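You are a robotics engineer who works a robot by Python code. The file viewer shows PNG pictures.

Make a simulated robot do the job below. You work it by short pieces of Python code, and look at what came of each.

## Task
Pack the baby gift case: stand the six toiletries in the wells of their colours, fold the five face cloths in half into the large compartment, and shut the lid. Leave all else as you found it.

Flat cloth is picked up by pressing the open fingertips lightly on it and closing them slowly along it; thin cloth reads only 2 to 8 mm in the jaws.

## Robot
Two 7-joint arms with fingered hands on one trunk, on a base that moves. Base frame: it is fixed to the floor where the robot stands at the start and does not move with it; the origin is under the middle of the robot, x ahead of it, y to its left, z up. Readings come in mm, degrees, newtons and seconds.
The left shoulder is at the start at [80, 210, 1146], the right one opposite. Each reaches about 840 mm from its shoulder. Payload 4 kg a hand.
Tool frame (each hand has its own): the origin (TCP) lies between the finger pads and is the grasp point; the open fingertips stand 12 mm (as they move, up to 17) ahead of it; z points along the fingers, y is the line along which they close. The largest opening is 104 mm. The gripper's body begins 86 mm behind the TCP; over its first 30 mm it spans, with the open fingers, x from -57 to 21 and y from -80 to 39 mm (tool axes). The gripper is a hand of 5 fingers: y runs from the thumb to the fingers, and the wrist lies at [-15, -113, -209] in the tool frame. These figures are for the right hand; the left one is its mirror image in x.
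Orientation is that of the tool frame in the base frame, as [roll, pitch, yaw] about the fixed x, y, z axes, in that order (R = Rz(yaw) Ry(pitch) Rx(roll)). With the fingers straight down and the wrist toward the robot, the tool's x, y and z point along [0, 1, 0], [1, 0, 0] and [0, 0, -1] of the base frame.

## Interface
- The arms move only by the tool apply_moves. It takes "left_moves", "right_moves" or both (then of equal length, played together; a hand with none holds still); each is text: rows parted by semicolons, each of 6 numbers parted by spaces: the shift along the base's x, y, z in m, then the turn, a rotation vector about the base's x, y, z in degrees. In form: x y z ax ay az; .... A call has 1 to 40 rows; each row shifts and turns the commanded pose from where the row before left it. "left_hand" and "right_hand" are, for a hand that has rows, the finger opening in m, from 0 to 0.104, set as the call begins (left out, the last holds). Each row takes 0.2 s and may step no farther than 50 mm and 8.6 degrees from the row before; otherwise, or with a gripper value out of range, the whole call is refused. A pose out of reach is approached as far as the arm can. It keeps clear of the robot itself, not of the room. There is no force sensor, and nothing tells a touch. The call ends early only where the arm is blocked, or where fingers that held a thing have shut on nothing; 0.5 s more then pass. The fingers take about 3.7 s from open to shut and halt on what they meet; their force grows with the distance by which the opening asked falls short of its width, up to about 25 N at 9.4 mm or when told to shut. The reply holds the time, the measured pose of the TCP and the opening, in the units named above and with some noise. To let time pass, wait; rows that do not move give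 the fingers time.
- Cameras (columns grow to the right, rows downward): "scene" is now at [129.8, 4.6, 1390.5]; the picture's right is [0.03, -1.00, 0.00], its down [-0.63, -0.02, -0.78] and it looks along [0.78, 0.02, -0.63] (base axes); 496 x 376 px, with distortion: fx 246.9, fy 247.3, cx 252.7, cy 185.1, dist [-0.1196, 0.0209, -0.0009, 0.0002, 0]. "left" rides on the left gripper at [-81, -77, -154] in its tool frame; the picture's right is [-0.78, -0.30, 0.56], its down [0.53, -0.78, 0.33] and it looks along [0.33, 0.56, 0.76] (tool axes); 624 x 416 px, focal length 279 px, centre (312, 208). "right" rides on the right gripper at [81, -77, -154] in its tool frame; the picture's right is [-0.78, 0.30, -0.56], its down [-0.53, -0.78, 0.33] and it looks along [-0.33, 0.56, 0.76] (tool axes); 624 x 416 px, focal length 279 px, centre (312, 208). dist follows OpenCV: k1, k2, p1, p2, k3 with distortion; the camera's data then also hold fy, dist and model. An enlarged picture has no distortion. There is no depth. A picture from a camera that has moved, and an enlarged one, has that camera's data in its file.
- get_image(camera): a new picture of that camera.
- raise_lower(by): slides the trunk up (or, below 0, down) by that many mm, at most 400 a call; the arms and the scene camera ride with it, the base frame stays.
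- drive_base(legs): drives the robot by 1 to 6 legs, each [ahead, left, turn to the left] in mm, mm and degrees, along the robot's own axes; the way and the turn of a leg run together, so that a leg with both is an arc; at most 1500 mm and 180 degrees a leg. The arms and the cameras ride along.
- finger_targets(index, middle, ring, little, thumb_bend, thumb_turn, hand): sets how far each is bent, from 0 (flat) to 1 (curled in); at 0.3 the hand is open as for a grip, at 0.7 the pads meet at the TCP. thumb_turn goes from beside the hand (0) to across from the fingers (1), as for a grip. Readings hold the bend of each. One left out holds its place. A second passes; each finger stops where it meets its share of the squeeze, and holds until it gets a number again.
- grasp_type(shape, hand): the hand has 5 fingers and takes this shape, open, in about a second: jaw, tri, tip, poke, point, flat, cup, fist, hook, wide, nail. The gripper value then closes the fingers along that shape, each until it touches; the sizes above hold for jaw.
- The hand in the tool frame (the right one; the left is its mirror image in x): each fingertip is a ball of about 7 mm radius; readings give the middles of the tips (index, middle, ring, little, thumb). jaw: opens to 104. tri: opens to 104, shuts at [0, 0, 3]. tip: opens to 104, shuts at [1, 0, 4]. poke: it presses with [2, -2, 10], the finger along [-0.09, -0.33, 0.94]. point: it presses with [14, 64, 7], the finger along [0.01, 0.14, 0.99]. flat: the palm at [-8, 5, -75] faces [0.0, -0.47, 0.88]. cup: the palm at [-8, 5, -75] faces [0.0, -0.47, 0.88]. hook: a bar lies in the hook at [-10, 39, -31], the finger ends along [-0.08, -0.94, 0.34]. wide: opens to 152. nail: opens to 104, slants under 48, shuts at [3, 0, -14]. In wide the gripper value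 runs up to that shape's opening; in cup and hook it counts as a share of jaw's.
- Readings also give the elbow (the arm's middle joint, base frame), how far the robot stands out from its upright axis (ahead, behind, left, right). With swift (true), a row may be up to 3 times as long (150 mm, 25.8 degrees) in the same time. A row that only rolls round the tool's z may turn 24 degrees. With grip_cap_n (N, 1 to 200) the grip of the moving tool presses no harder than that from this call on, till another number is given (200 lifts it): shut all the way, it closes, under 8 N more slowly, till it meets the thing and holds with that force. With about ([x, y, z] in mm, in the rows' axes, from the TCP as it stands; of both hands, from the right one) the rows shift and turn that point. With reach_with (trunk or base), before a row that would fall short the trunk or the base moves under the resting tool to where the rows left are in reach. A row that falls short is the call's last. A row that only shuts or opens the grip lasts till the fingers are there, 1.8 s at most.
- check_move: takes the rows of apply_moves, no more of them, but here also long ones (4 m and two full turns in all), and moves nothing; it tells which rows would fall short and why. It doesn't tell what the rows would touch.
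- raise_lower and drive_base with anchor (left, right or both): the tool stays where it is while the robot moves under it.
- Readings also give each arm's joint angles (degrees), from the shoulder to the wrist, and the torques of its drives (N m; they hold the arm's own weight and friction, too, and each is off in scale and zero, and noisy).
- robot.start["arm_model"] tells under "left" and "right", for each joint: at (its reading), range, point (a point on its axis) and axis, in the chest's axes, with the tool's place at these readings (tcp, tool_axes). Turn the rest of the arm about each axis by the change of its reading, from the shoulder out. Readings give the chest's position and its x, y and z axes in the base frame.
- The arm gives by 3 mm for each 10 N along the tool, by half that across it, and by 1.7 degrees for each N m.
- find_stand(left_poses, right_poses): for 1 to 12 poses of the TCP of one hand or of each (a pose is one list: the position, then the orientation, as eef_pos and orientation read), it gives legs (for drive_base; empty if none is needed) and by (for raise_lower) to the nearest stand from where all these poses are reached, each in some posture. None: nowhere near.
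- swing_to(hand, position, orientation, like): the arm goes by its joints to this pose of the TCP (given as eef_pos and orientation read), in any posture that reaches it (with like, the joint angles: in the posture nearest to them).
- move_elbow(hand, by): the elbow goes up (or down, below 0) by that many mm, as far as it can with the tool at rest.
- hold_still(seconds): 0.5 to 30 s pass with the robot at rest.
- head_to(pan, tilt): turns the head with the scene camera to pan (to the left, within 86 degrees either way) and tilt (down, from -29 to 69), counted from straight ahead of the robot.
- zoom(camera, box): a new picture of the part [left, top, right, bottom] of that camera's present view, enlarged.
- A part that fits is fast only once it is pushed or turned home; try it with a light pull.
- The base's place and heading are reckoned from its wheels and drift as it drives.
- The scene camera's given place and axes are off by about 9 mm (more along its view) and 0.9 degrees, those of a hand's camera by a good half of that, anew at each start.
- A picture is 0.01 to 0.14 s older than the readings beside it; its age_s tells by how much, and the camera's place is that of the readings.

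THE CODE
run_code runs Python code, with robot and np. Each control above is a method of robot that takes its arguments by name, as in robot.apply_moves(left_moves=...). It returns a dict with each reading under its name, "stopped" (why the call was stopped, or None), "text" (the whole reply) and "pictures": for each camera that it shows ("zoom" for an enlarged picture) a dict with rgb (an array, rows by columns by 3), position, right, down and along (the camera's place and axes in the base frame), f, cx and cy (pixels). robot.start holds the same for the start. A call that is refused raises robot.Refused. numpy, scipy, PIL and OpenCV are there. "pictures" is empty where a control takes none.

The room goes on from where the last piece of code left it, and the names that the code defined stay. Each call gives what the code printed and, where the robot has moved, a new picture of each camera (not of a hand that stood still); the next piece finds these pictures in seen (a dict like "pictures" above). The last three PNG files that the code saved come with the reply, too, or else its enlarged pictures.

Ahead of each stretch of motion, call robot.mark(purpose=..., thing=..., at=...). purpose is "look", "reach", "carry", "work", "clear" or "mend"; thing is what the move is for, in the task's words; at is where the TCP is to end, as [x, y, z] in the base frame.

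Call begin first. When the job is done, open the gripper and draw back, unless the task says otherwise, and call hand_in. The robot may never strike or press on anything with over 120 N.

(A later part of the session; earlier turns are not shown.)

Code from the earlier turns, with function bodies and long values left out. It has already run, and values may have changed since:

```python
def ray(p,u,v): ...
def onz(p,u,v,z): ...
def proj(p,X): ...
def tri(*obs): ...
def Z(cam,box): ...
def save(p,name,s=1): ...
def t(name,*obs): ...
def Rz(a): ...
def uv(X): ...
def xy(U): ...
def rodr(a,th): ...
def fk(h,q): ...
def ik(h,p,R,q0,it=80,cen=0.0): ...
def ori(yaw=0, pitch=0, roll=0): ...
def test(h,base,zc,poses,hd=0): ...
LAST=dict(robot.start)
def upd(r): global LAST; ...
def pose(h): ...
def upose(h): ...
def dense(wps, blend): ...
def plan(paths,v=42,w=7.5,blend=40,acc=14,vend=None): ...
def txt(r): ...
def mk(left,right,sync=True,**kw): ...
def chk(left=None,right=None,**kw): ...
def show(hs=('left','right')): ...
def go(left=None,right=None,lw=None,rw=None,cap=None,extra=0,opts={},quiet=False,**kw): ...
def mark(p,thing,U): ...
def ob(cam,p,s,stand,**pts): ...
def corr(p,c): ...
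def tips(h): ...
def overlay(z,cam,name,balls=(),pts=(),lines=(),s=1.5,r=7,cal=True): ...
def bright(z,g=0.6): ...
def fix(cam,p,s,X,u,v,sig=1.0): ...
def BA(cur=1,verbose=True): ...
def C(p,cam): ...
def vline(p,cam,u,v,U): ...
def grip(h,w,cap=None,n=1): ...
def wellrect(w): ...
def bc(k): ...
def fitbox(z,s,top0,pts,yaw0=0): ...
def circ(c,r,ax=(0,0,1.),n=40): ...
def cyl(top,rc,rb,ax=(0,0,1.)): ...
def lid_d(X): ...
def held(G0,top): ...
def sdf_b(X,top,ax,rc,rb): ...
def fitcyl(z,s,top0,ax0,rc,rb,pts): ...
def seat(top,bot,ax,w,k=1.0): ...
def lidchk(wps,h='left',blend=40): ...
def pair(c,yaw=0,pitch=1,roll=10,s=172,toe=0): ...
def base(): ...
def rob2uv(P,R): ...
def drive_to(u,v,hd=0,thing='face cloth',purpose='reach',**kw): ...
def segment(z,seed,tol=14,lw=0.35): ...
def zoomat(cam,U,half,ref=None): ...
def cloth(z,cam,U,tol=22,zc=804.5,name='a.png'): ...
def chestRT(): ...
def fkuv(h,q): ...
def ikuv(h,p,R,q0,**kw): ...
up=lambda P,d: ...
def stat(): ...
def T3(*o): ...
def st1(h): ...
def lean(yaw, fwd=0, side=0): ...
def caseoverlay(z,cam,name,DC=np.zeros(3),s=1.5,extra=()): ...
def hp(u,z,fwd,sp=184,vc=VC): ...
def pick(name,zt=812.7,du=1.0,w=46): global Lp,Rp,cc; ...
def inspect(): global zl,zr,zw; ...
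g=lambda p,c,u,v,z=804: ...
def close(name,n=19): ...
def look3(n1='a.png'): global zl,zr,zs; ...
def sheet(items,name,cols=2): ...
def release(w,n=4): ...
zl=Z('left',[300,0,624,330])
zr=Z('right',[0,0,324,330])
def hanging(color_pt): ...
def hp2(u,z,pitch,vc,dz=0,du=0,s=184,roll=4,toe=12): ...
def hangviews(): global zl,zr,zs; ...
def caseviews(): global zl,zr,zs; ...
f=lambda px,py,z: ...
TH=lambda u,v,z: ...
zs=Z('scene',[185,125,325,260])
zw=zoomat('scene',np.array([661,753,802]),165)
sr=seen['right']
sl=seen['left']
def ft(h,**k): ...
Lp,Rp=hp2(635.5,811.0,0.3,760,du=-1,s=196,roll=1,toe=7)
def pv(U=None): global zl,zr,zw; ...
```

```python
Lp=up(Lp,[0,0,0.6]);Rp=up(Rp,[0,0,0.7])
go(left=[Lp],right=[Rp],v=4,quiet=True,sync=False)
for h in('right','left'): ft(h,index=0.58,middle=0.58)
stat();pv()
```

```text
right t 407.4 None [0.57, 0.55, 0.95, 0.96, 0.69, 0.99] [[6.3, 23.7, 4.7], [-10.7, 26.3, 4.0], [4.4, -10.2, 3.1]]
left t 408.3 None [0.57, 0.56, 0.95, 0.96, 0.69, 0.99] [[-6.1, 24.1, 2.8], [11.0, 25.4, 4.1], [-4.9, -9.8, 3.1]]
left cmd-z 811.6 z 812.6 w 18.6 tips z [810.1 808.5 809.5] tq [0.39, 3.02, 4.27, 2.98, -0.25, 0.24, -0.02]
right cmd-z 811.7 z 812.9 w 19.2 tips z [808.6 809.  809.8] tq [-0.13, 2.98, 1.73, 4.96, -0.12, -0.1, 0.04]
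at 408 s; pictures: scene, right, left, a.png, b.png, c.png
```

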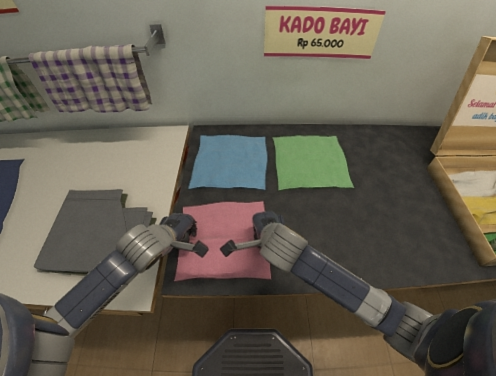

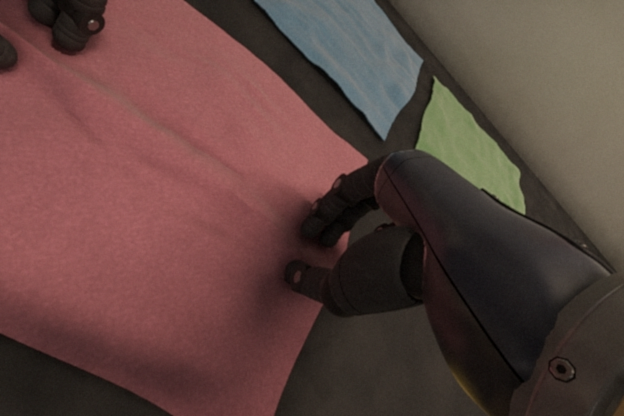

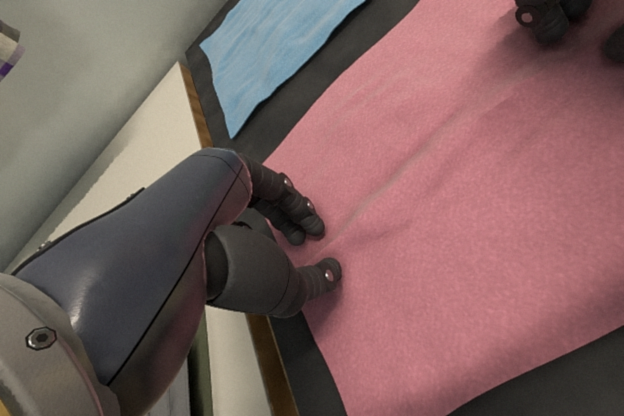

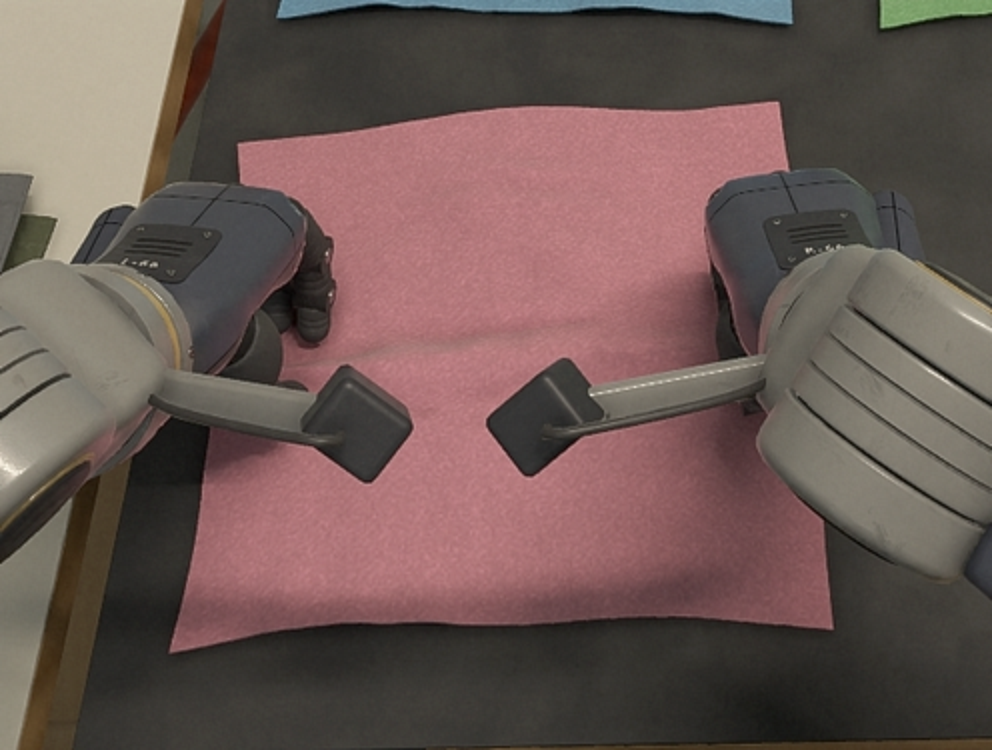

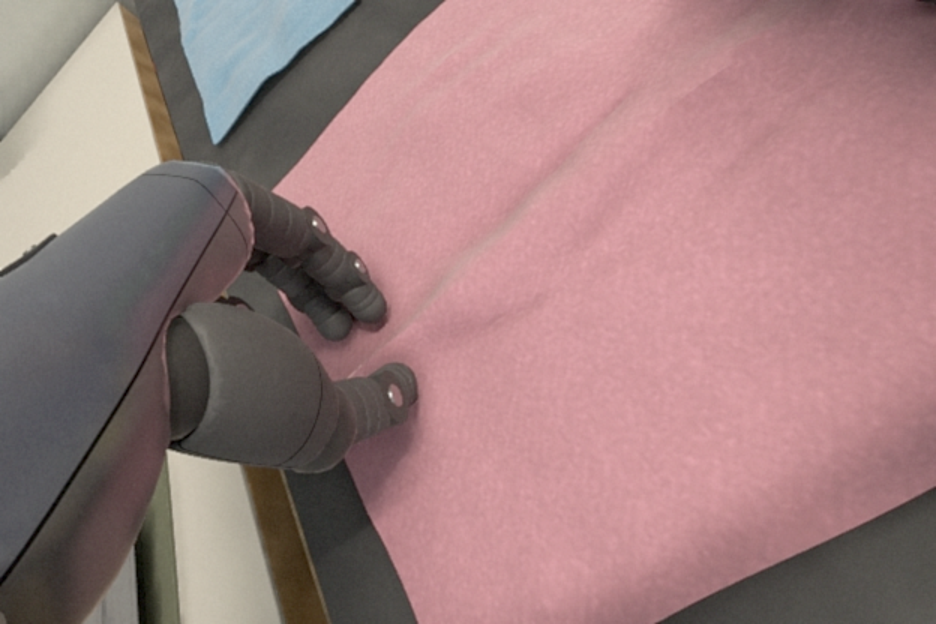

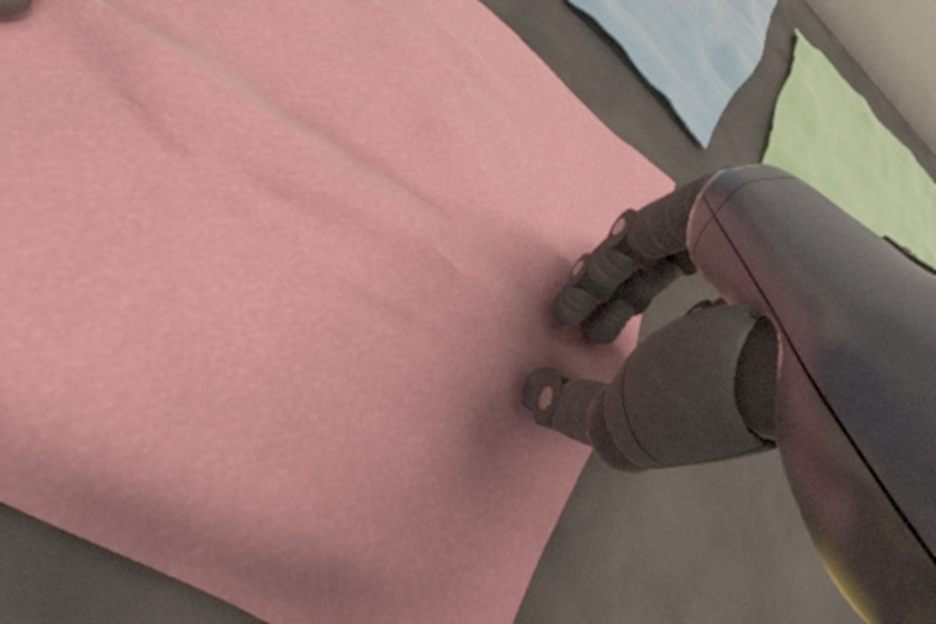

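```python
zd=zoomat('right',np.array([643,858,808]),45);save(bright(zd,0.6),'a.png',1.6)
zb=zoomat('left',np.array([643,662,808]),45);save(bright(zb,0.7),'b.png',1.6)
for nm,px,py in [('NL',169,653),('NR',833,630),('FR',779,102),('FL',238,143),('far',530,107)]:
    print(nm,uv(onz(C(zw,'scene'),px/2,py/2,804.5)).round(1))
```

```text
NL [526.6 887.7 804.5]
NR [531.  638.4 804.5]
FR [770.9 648.8 804.5]
FL [752.6 897.9 804.5]
far [770.1 764.9 804.5]
at 408 s; pictures: a.png, b.png
```

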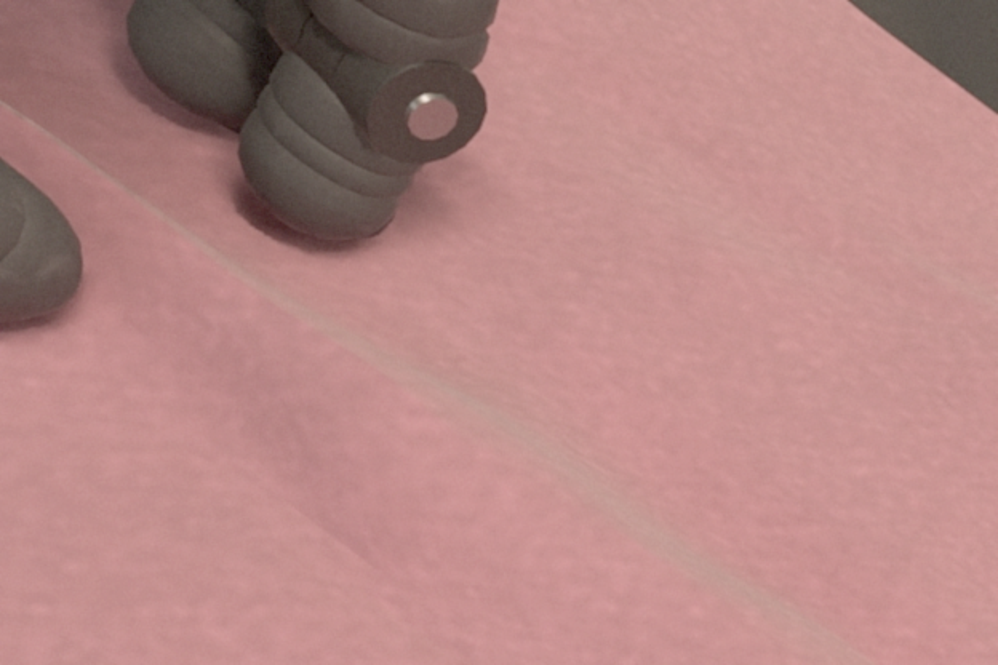

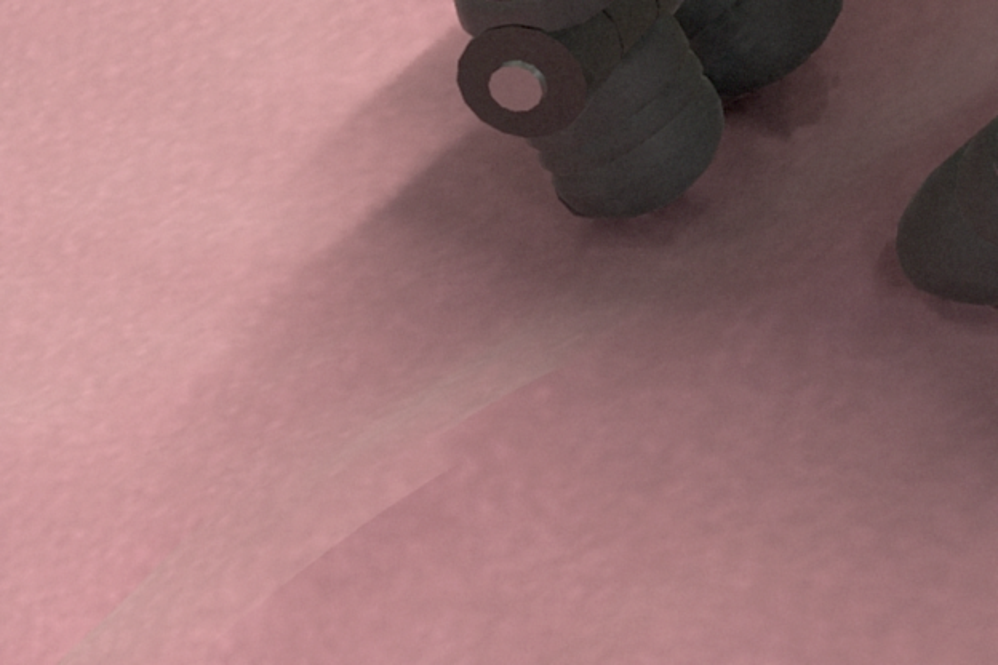

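```python
def crest(a,b_pts):
    best=None
    for t in np.linspace(0,1,101):
        q=np.array(b_pts[3])*(1-t)+np.array(b_pts[4])*t
        X,e=T3(a,(b_pts[0],b_pts[1],b_pts[2],*q))
        if best is None or sum(e)<best[1]:best=(X,sum(e),t)
    return best
print(crest((zw,'scene',2,330,358),(zd,'right',1.6,(0,100),(480,410))))
print(crest((zw,'scene',2,420,343),(zd,'right',1.6,(330,330),(820,640))))
print([uv(t).round(1) for t in tips('left')[[0,1,4]]],[uv(t).round(1) for t in tips('right')[[0,1,4]]])
```

```text
(array([643.6, 841.5, 807.9]), 0.0, np.float64(0.56))
(array([657.4, 807.6, 791.8]), 0.2, np.float64(0.59))
[array([657.8, 849.1, 810.1]), array([661.3, 865.8, 808.5]), array([624.4, 854.4, 809.5])] [array([659.4, 671.7, 808.6]), array([664.1, 655.2, 809. ]), array([626. , 665.6, 809.8])]
at 408 s; pictures: none, as the robot has not moved
```

```python
for h in('right','left'): ft(h,index=0.80,middle=0.78)
stat()
zd=zoomat('right',np.array([633,858,808]),45);save(bright(zd,0.6),'a.png',1.6)
zb=zoomat('left',np.array([633,662,808]),45);save(bright(zb,0.7),'b.png',1.6)
zw=zoomat('scene',np.array([655,760,811]),165);save(bright(zw,0.9),'c.png',2)
```

```text
right t 409.6 None [0.75, 0.78, 0.95, 0.96, 0.68, 0.99] [[5.0, -2.4, -5.4], [-9.0, -7.0, -11.1], [5.6, -11.5, 4.0]]
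left t 410.7 None [0.75, 0.78, 0.95, 0.96, 0.69, 0.99] [[-5.8, -3.0, -4.9], [10.2, -6.8, -12.6], [-4.3, -13.7, 4.1]]
left cmd-z 811.6 z 813.1 w 0.0 tips z [818.1 825.5 809. ] tq [0.6, 2.97, 3.6, 2.61, -0.35, 0.07, 0.0]
right cmd-z 811.7 z 812.9 w 0.0 tips z [818.7 823.7 808.9] tq [-0.15, 3.13, 1.38, 5.24, 0.02, -0.43, -0.08]
at 411 s; pictures: scene, right, left, a.png, b.png, c.png
```

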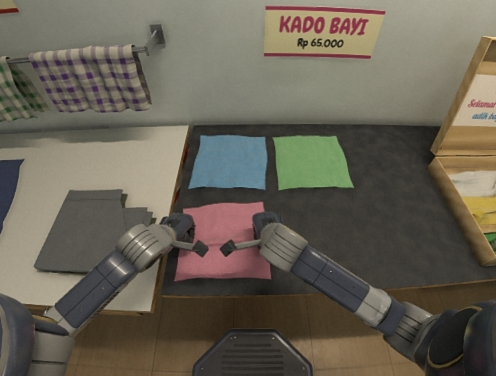

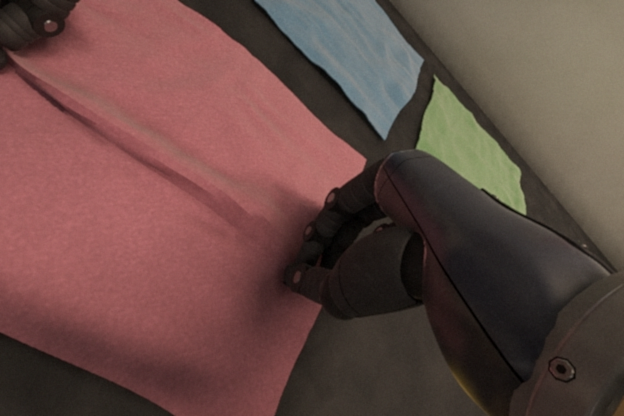

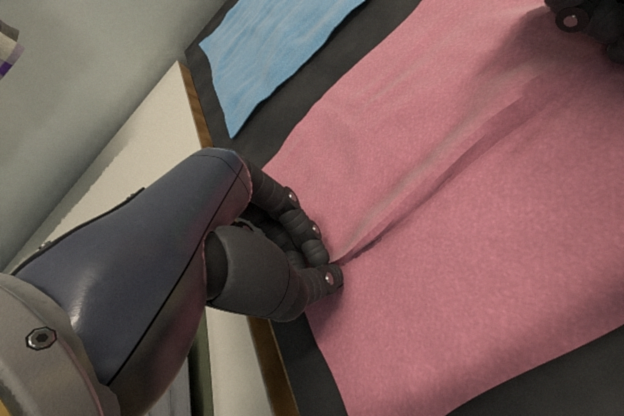

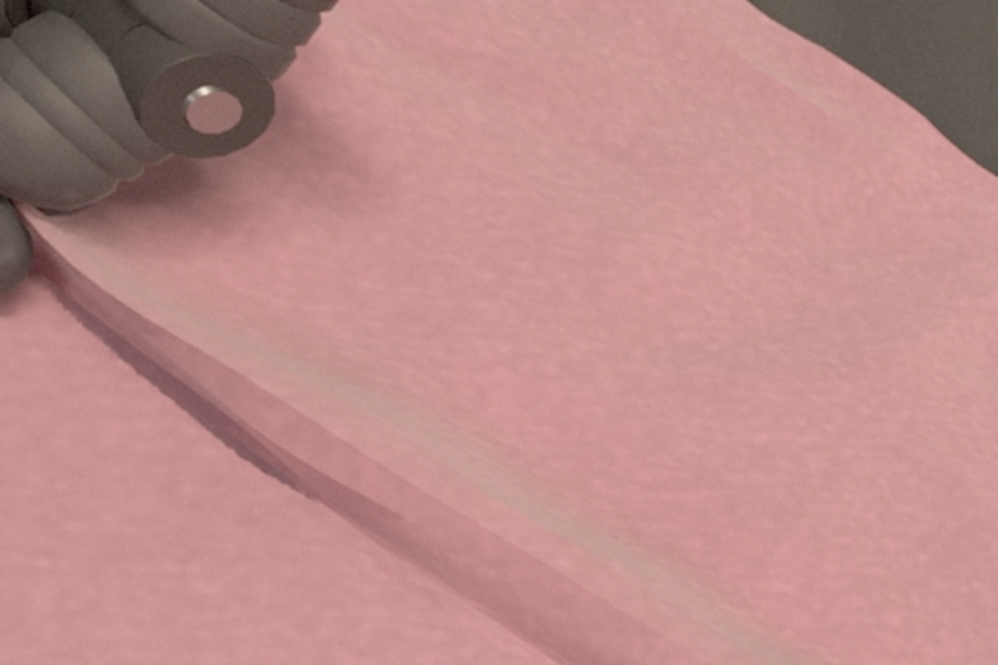

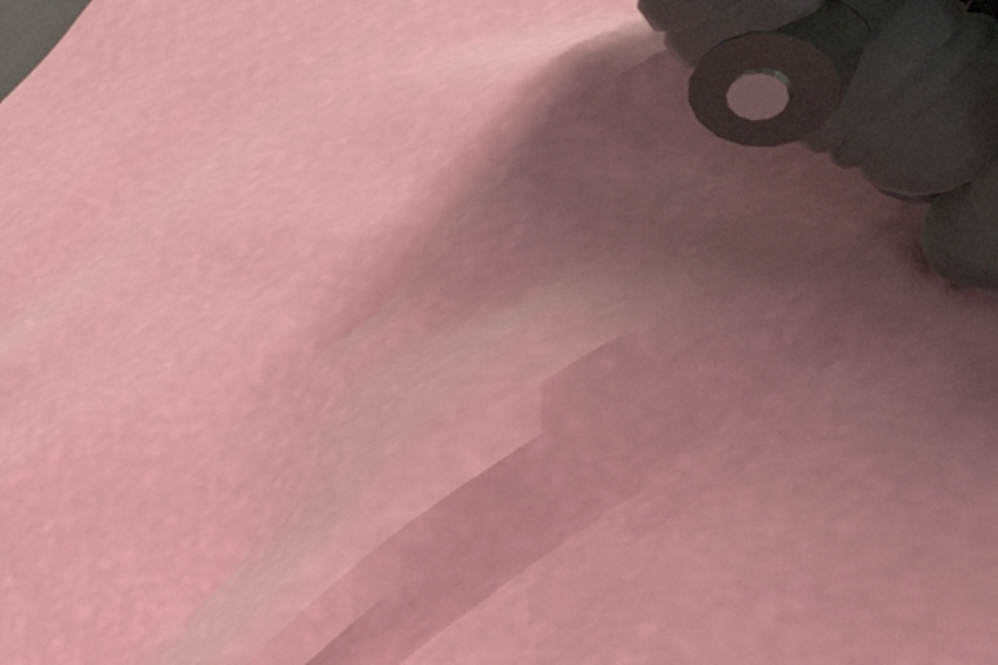

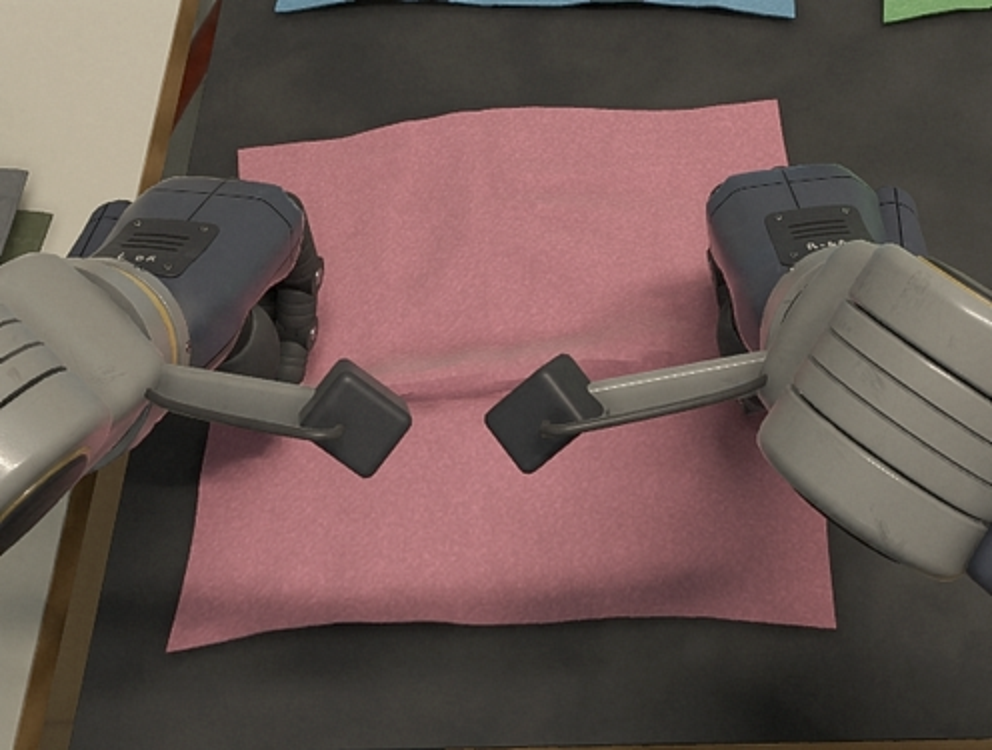

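```python
go(left=[up(Lp,[0,0,8])],right=[up(Rp,[0,0,8])],v=5,quiet=True,sync=False)
go(left=[up(Lp,[4,0,22])],right=[up(Rp,[14,0,22])],rw=84,v=3,extra=6,quiet=True,sync=False);stat()
pv()
```

```text
left cmd-z 833.6 z 833.9 w 1.9 tips z [843.2 846.3 829.9] tq [0.44, 2.72, 4.82, 3.6, -0.51, 0.72, 0.11]
right cmd-z 833.7 z 833.9 w 83.2 tips z [830.9 830.7 830.7] tq [0.25, 4.93, 2.59, 6.02, -0.62, 0.22, 0.01]
at 415 s; pictures: scene, right, left, a.png, b.png, c.png
```

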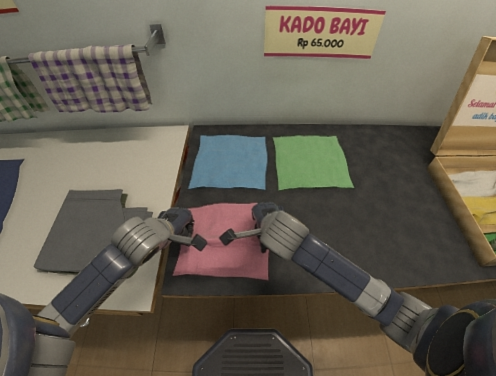

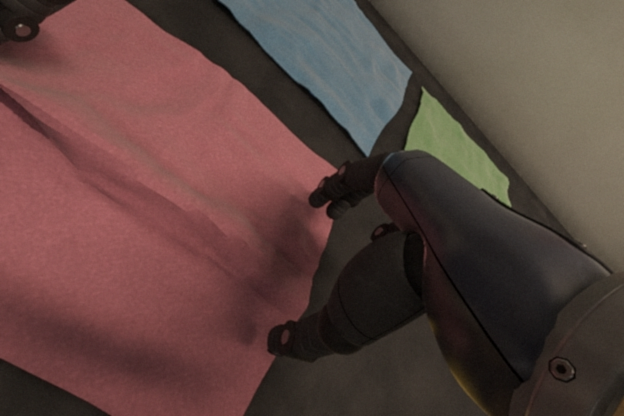

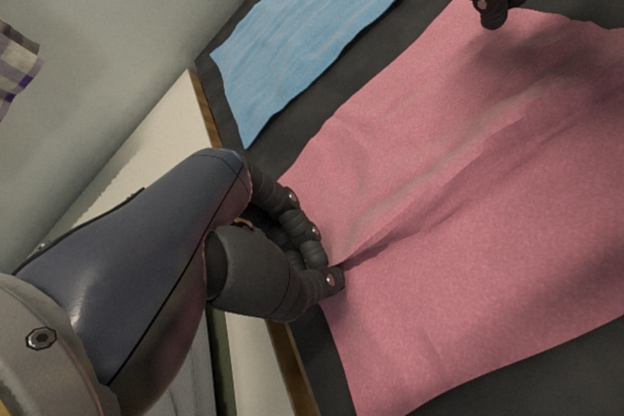

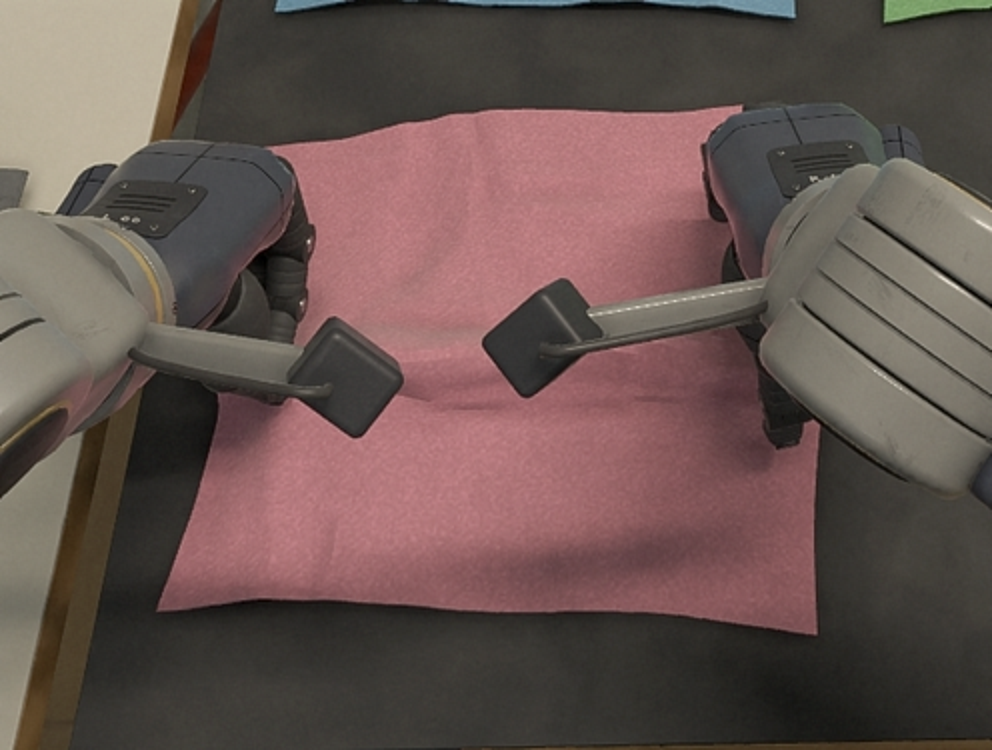

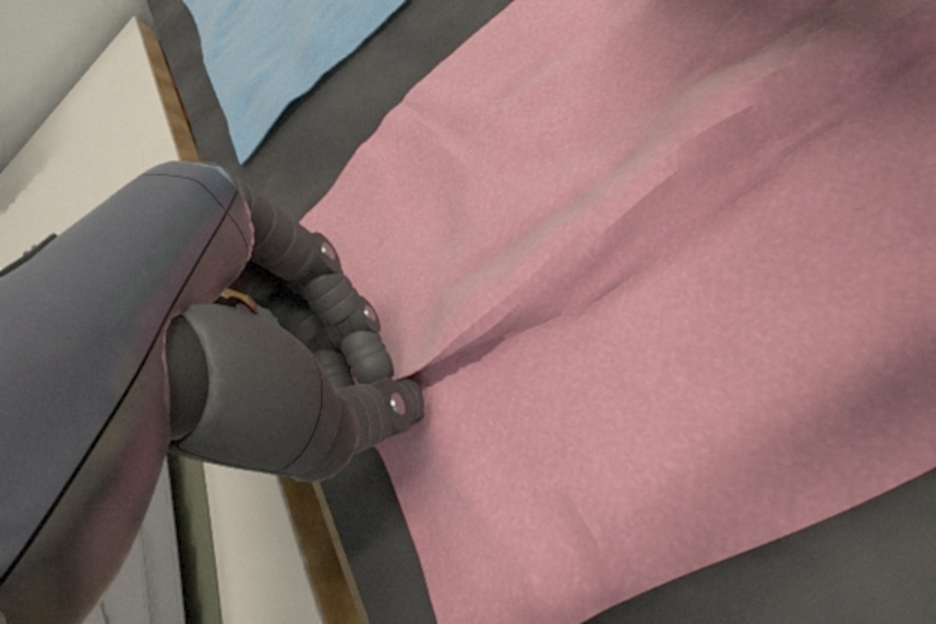

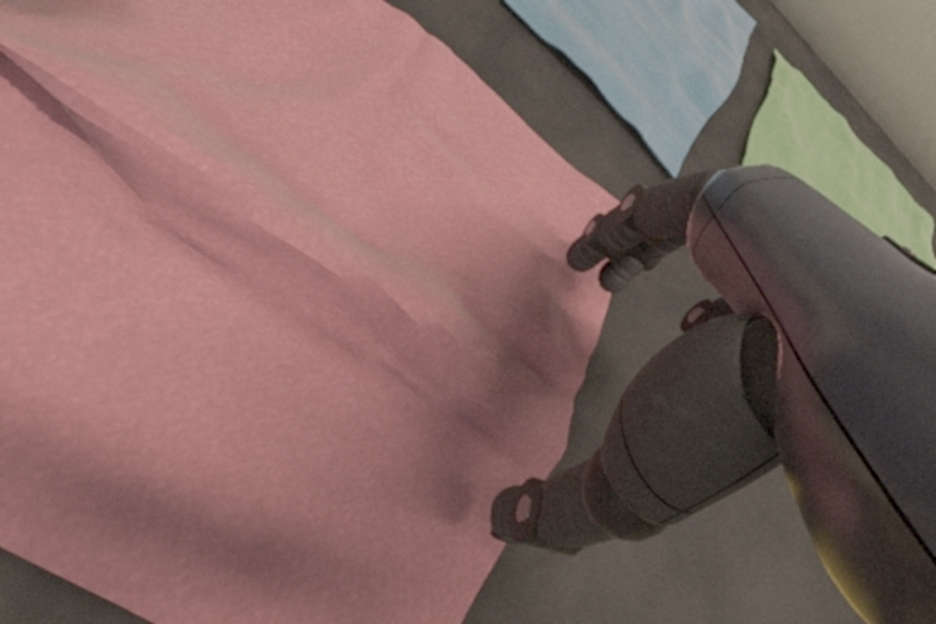

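```python
for nm,px,py in [('NL',157,611),('NR',817,634),('near r',760,627),('far r',720,108),('side',817,450),('far mid',520,110),('near mid',520,612)]:
    print(nm,uv(onz(C(zw,'scene'),px/2,py/2,804.5)).round(1))
for px,py,z in [(612,295,804.5),(590,360,810),(575,400,812),(568,455,806),(465,620,804.5),(500,375,815),(470,410,806)]:print((px,py),uv(onz(C(zr,'right'),px/1.5,py/1.5,z)).round(1))
print(upose('right')[0],[uv(t).round(1) for t in tips('right')[[0,1,4]]])
```

```text
NL [541.9 894.  804.5]
NR [529.5 645.8 804.5]
near r [532.3 667.  804.5]
far r [764.9 677.5 804.5]
side [600.8 641.9 804.5]
far mid [765.4 769.5 804.5]
near mid [539.3 757.1 804.5]
(612, 295) [713.7 646.7 804.5]
(590, 360) [673.8 645.8 810. ]
(575, 400) [653.4 645.5 812. ]
(568, 455) [635.6 635.6 806. ]
(465, 620) [572.6 645.6 804.5]
(500, 375) [641.7 678.9 815. ]
(470, 410) [627.9 679.5 806. ]
[650.2 662.1 833.9] [array([697.6, 676.9, 830.9]), array([700. , 658.7, 830.7]), array([601. , 656.1, 830.7])]
at 415 s; pictures: none, as the robot has not moved
```

```python
Lp=(np.array([641,858,832.]),ori(-7,0.3,-6))
Rp=(np.array([648,673,811.3]),ori(7,0.8,1.5))
print(np.linalg.norm(Lp[0]+Lp[1]@[-81,-77,-154]-Rp[0]-Rp[1]@[81,-77,-154]))
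mark('mend','pink face cloth (pinch its middle line again)',Rp[0])
go(left=[Lp,Lp],right=[up(Rp,[0,0,16]),up(Rp,[0,0,10])],rw=66,v=4,extra=2,quiet=True,sync=False);print(LAST['right_width'])
go(right=[Rp],v=5,vend=3,quiet=True,sync=False);stat()
go(right=[Rp],rw=0,cap=200,extra=15,quiet=True,sync=False);stat();print(LAST['right_fingertips'])
zd=zoomat('right',np.array([648,673,808]),55);save(bright(zd,0.6),'a.png',1.6)
zb=zoomat('left',np.array([648,673,808]),55);save(bright(zb,0.7),'b.png',1.6)
zw=zoomat('scene',np.array([655,760,811]),165);save(bright(zw,0.9),'c.png',2)
```

```text
69.2979709371898
65.4
left cmd-z 832.0 z 832.0 w 1.9 tips z [841.7 843.4 828.4] tq [0.6, 3.26, 4.59, 3.67, -0.37, 0.97, 0.07]
right cmd-z 811.3 z 812.5 w 65.4 tips z [809.  808.2 808.2] tq [-0.5, 4.15, 2.42, 5.46, -0.35, 0.0, -0.01]
left cmd-z 832.0 z 832.0 w 2.1 tips z [841.7 843.4 828.4] tq [0.88, 3.76, 5.17, 3.53, -0.56, 0.72, 0.03]
right cmd-z 811.3 z 813.1 w 0.0 tips z [811.2 810.5 812. ] tq [0.94, 4.58, 2.32, 4.39, -0.67, -0.54, -0.15]
[[8.2, -0.7, 2.1], [-8.8, 0.9, 2.4], [-24.4, -5.1, -64.2], [-37.0, -5.2, -71.3], [0.3, -11.5, 0.9]]
at 424 s; pictures: scene, right, left, a.png, b.png, c.png
```

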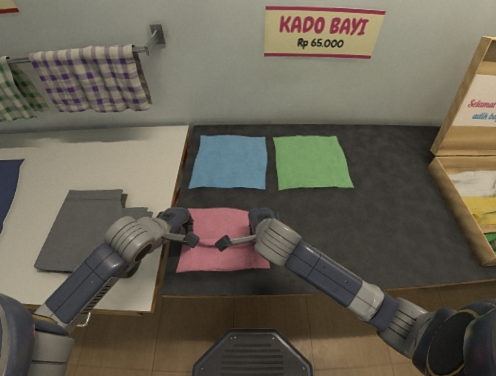

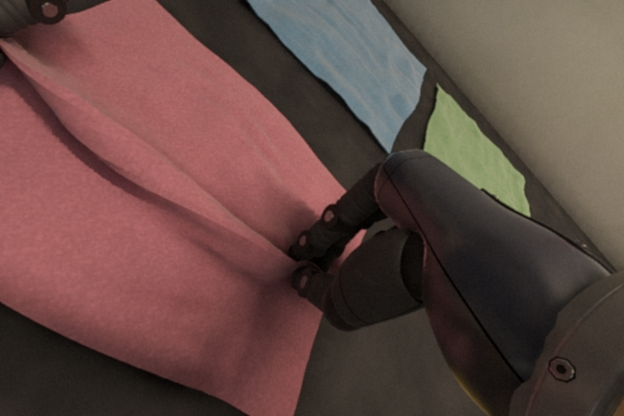

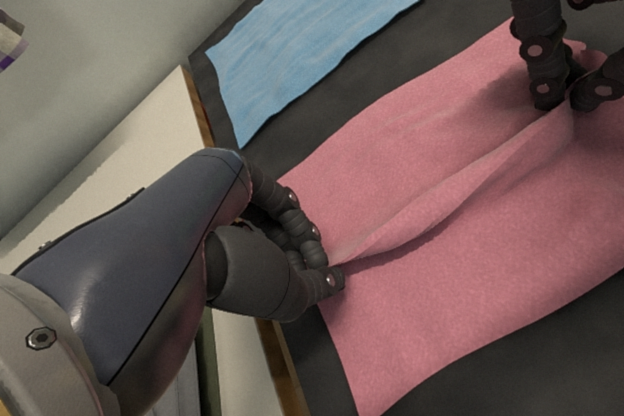

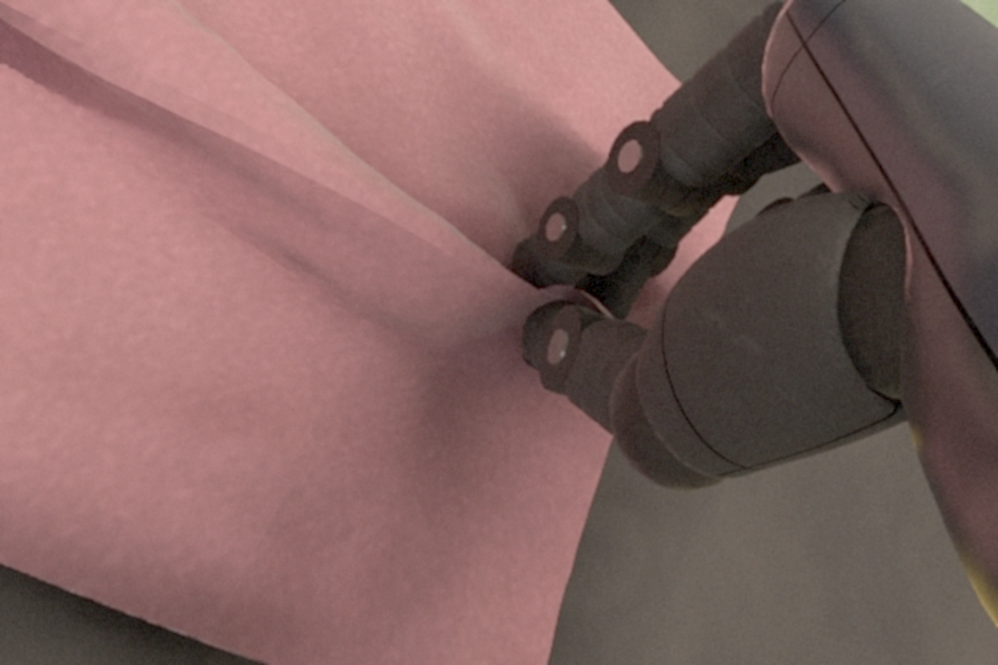

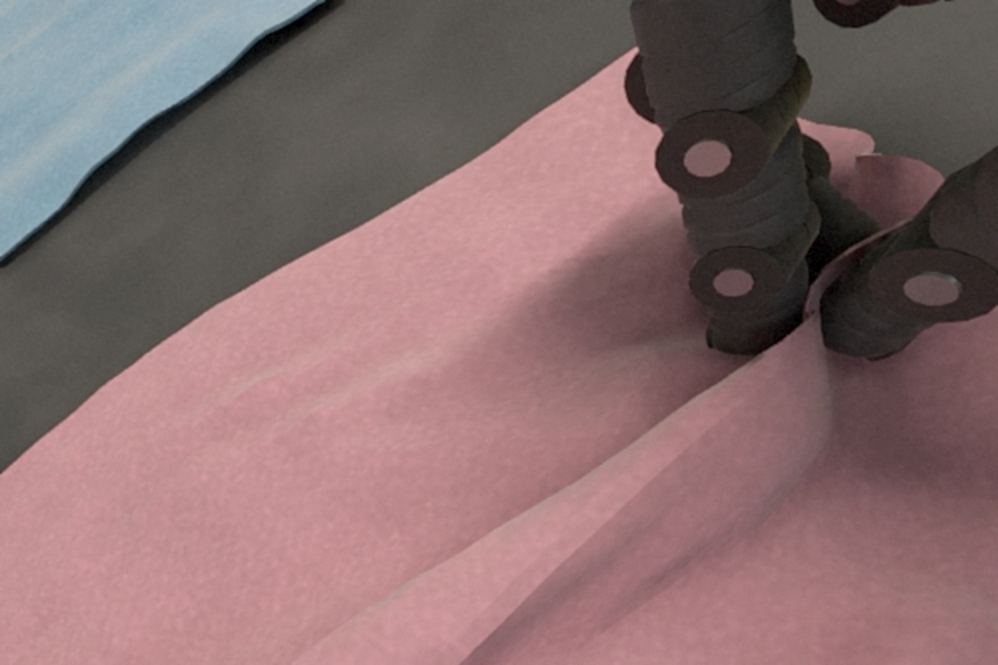

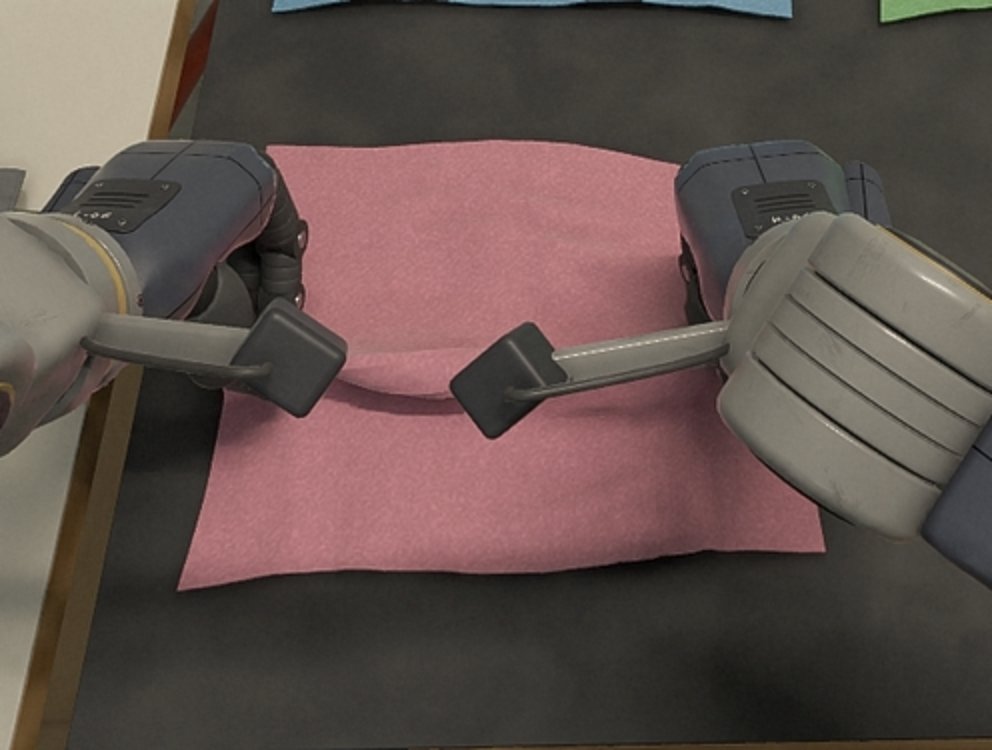

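```python
Lh=(np.array([648,857,975.]),ori(-7,8,-5));Rh=(np.array([643,671,958.]),ori(7,8,3))
mark('carry','pink face cloth',Lh[0])
go(left=[(np.array([644,857,852.]),ori(-7,1,-6)),Lh],right=[up(Rp,[-2,0,28]),Rh],v=14,vend=4,extra=1)
def hv():
    global zs,zl,zr
    m=(upose('left')[0]+upose('right')[0])/2-[0,0,70]
    zs=zoomat('scene',m,150);save(bright(zs,0.8),'a.png',2)
    zl=Z('left',[290,30,624,416]);zr=Z('right',[0,30,334,416]);save(bright(zl,0.6),'b.png',1.5);save(bright(zr,0.55),'c.png',1.5)
hv()
```

```text
left uvz [648.2 857.  975.2] z [0.13, -0.1, -0.99] y [0.98, -0.11, 0.14] w 2.1 q [74.0, 44.0, -87.0, 134.0, 29.0, -83.0, 38.0] elb [ 357. 1105.  999.]
right uvz [644.3 670.7 956.5] z [0.13, 0.06, -0.99] y [0.98, 0.11, 0.13] w 0.0 q [22.0, 34.0, -74.0, 122.0, 1.0, -99.0, 52.0] elb [453. 398. 964.]
at 428 s; pictures: scene, right, left, a.png, b.png, c.png
```

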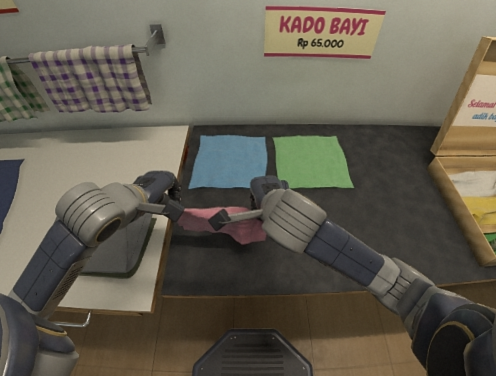

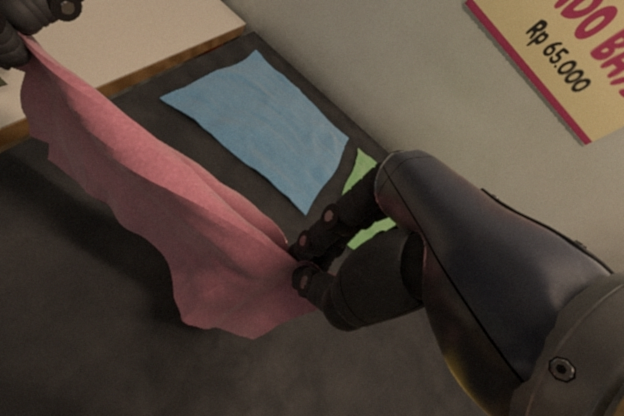

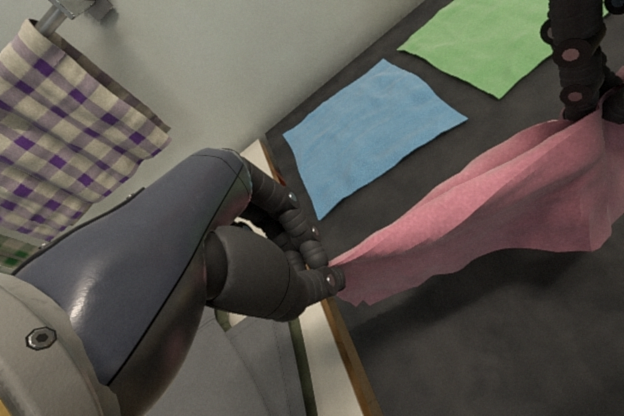

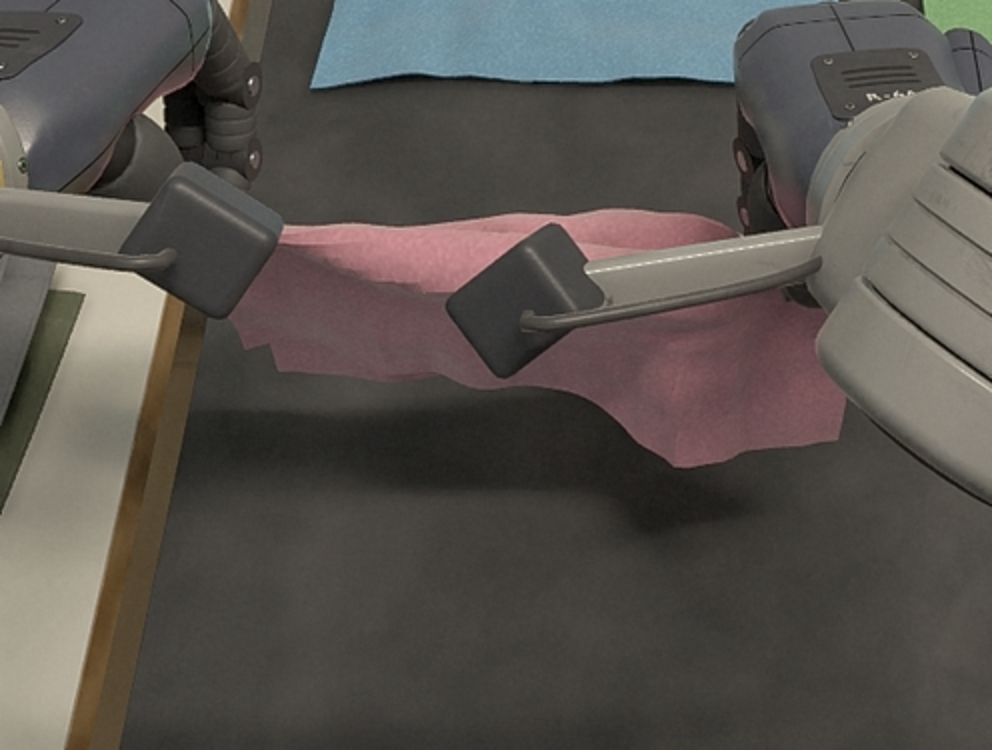

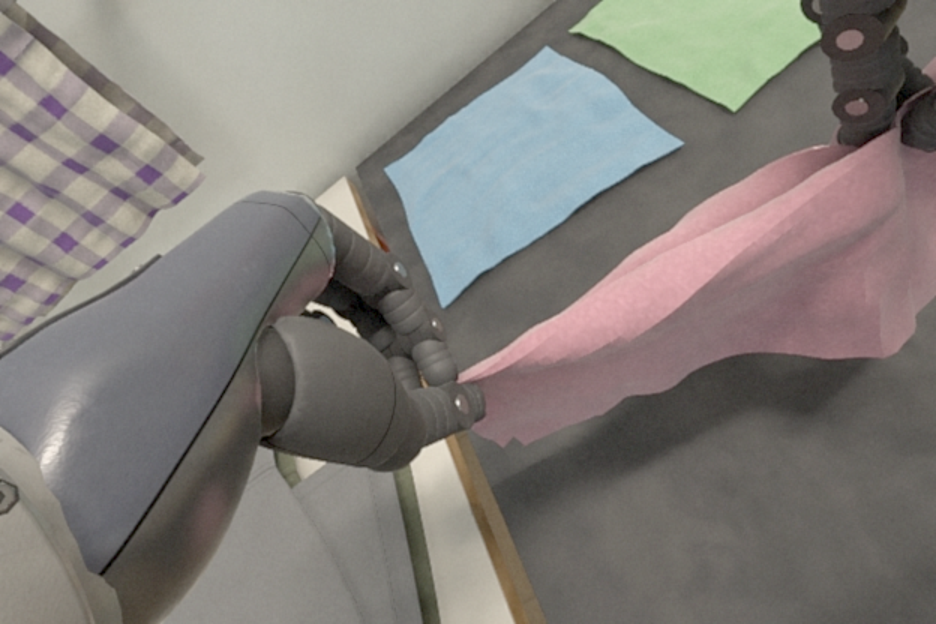

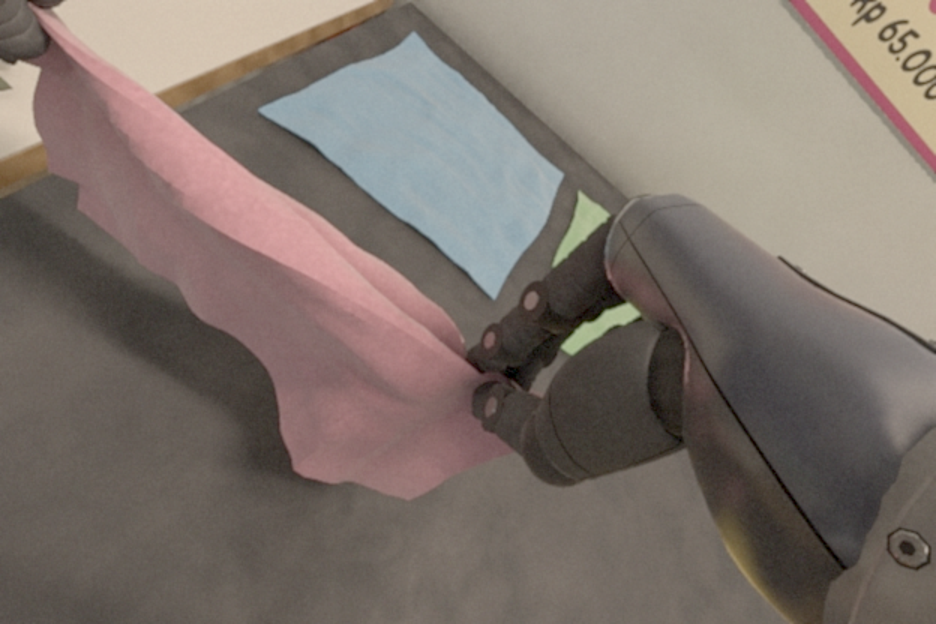

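```python
print('L near',T3((zs,'scene',2,243,348),(zl,'left',1.5,500,445),(zr,'right',1.5,50,172)))
print('L far',T3((zs,'scene',2,278,371),(zl,'left',1.5,523,446),(zr,'right',1.5,78,209)))
print('bulge',T3((zs,'scene',2,678,468),(zl,'left',1.5,882,358),(zr,'right',1.5,295,472)))
print('R near',T3((zs,'scene',2,838,440),(zr,'right',1.5,410,498)))
print(np.array(LAST['left_fingertips'])[[0,1,4]])
```

```text
L near (array([655.8, 879.7, 863. ]), [0.5, 1.1, 0.7])
L far (array([659.5, 873.3, 836.3]), [0.6, 0.4, 0.2])
bulge (array([594.9, 711.1, 881.7]), [0.3, 0.1, 0.4])
R near (array([617. , 651.8, 856.3]), [0.6, 0.6])
[[ -4.4  -5.4 -10.1]
 [ 10.2  -6.8 -12.6]
 [ -4.  -15.8   4. ]]
at 428 s; pictures: none, as the robot has not moved
```

```python
b,hd=base()
Lh=(np.array([706,b[1]+93,1048.]),ori(-7,14,-6));Rh=(np.array([700,b[1]-93,1030.]),ori(8,14,3))
mark('carry','pink face cloth',np.array([700,-40,1048]))
go(left=[Lh],right=[Rh],v=18,quiet=True)
drive_to(226,-134,0,'pink face cloth','carry');show()
hv();zs=Z('scene',[185,110,335,290]);save(bright(zs,0.8),'a.png',2)
```

```text
base (array([ 216.5, -155.4,    0. ]), -0.8000000000000007) None
left uvz [ 691.8  -62.4 1047.8] z [0.23, -0.13, -0.96] y [0.97, -0.09, 0.24] w 2.1 q [41.0, 57.0, -68.0, 125.0, 29.0, -92.0, 54.0] elb [ 478.  228. 1047.]
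right uvz [ 685.2 -248.1 1029.6] z [0.23, 0.09, -0.97] y [0.96, 0.12, 0.24] w 0.0 q [33.0, 43.0, -61.0, 125.0, 17.0, -95.0, 40.0] elb [ 450. -494.  991.]
at 435 s; pictures: scene, right, left, b.png, c.png, a.png
```

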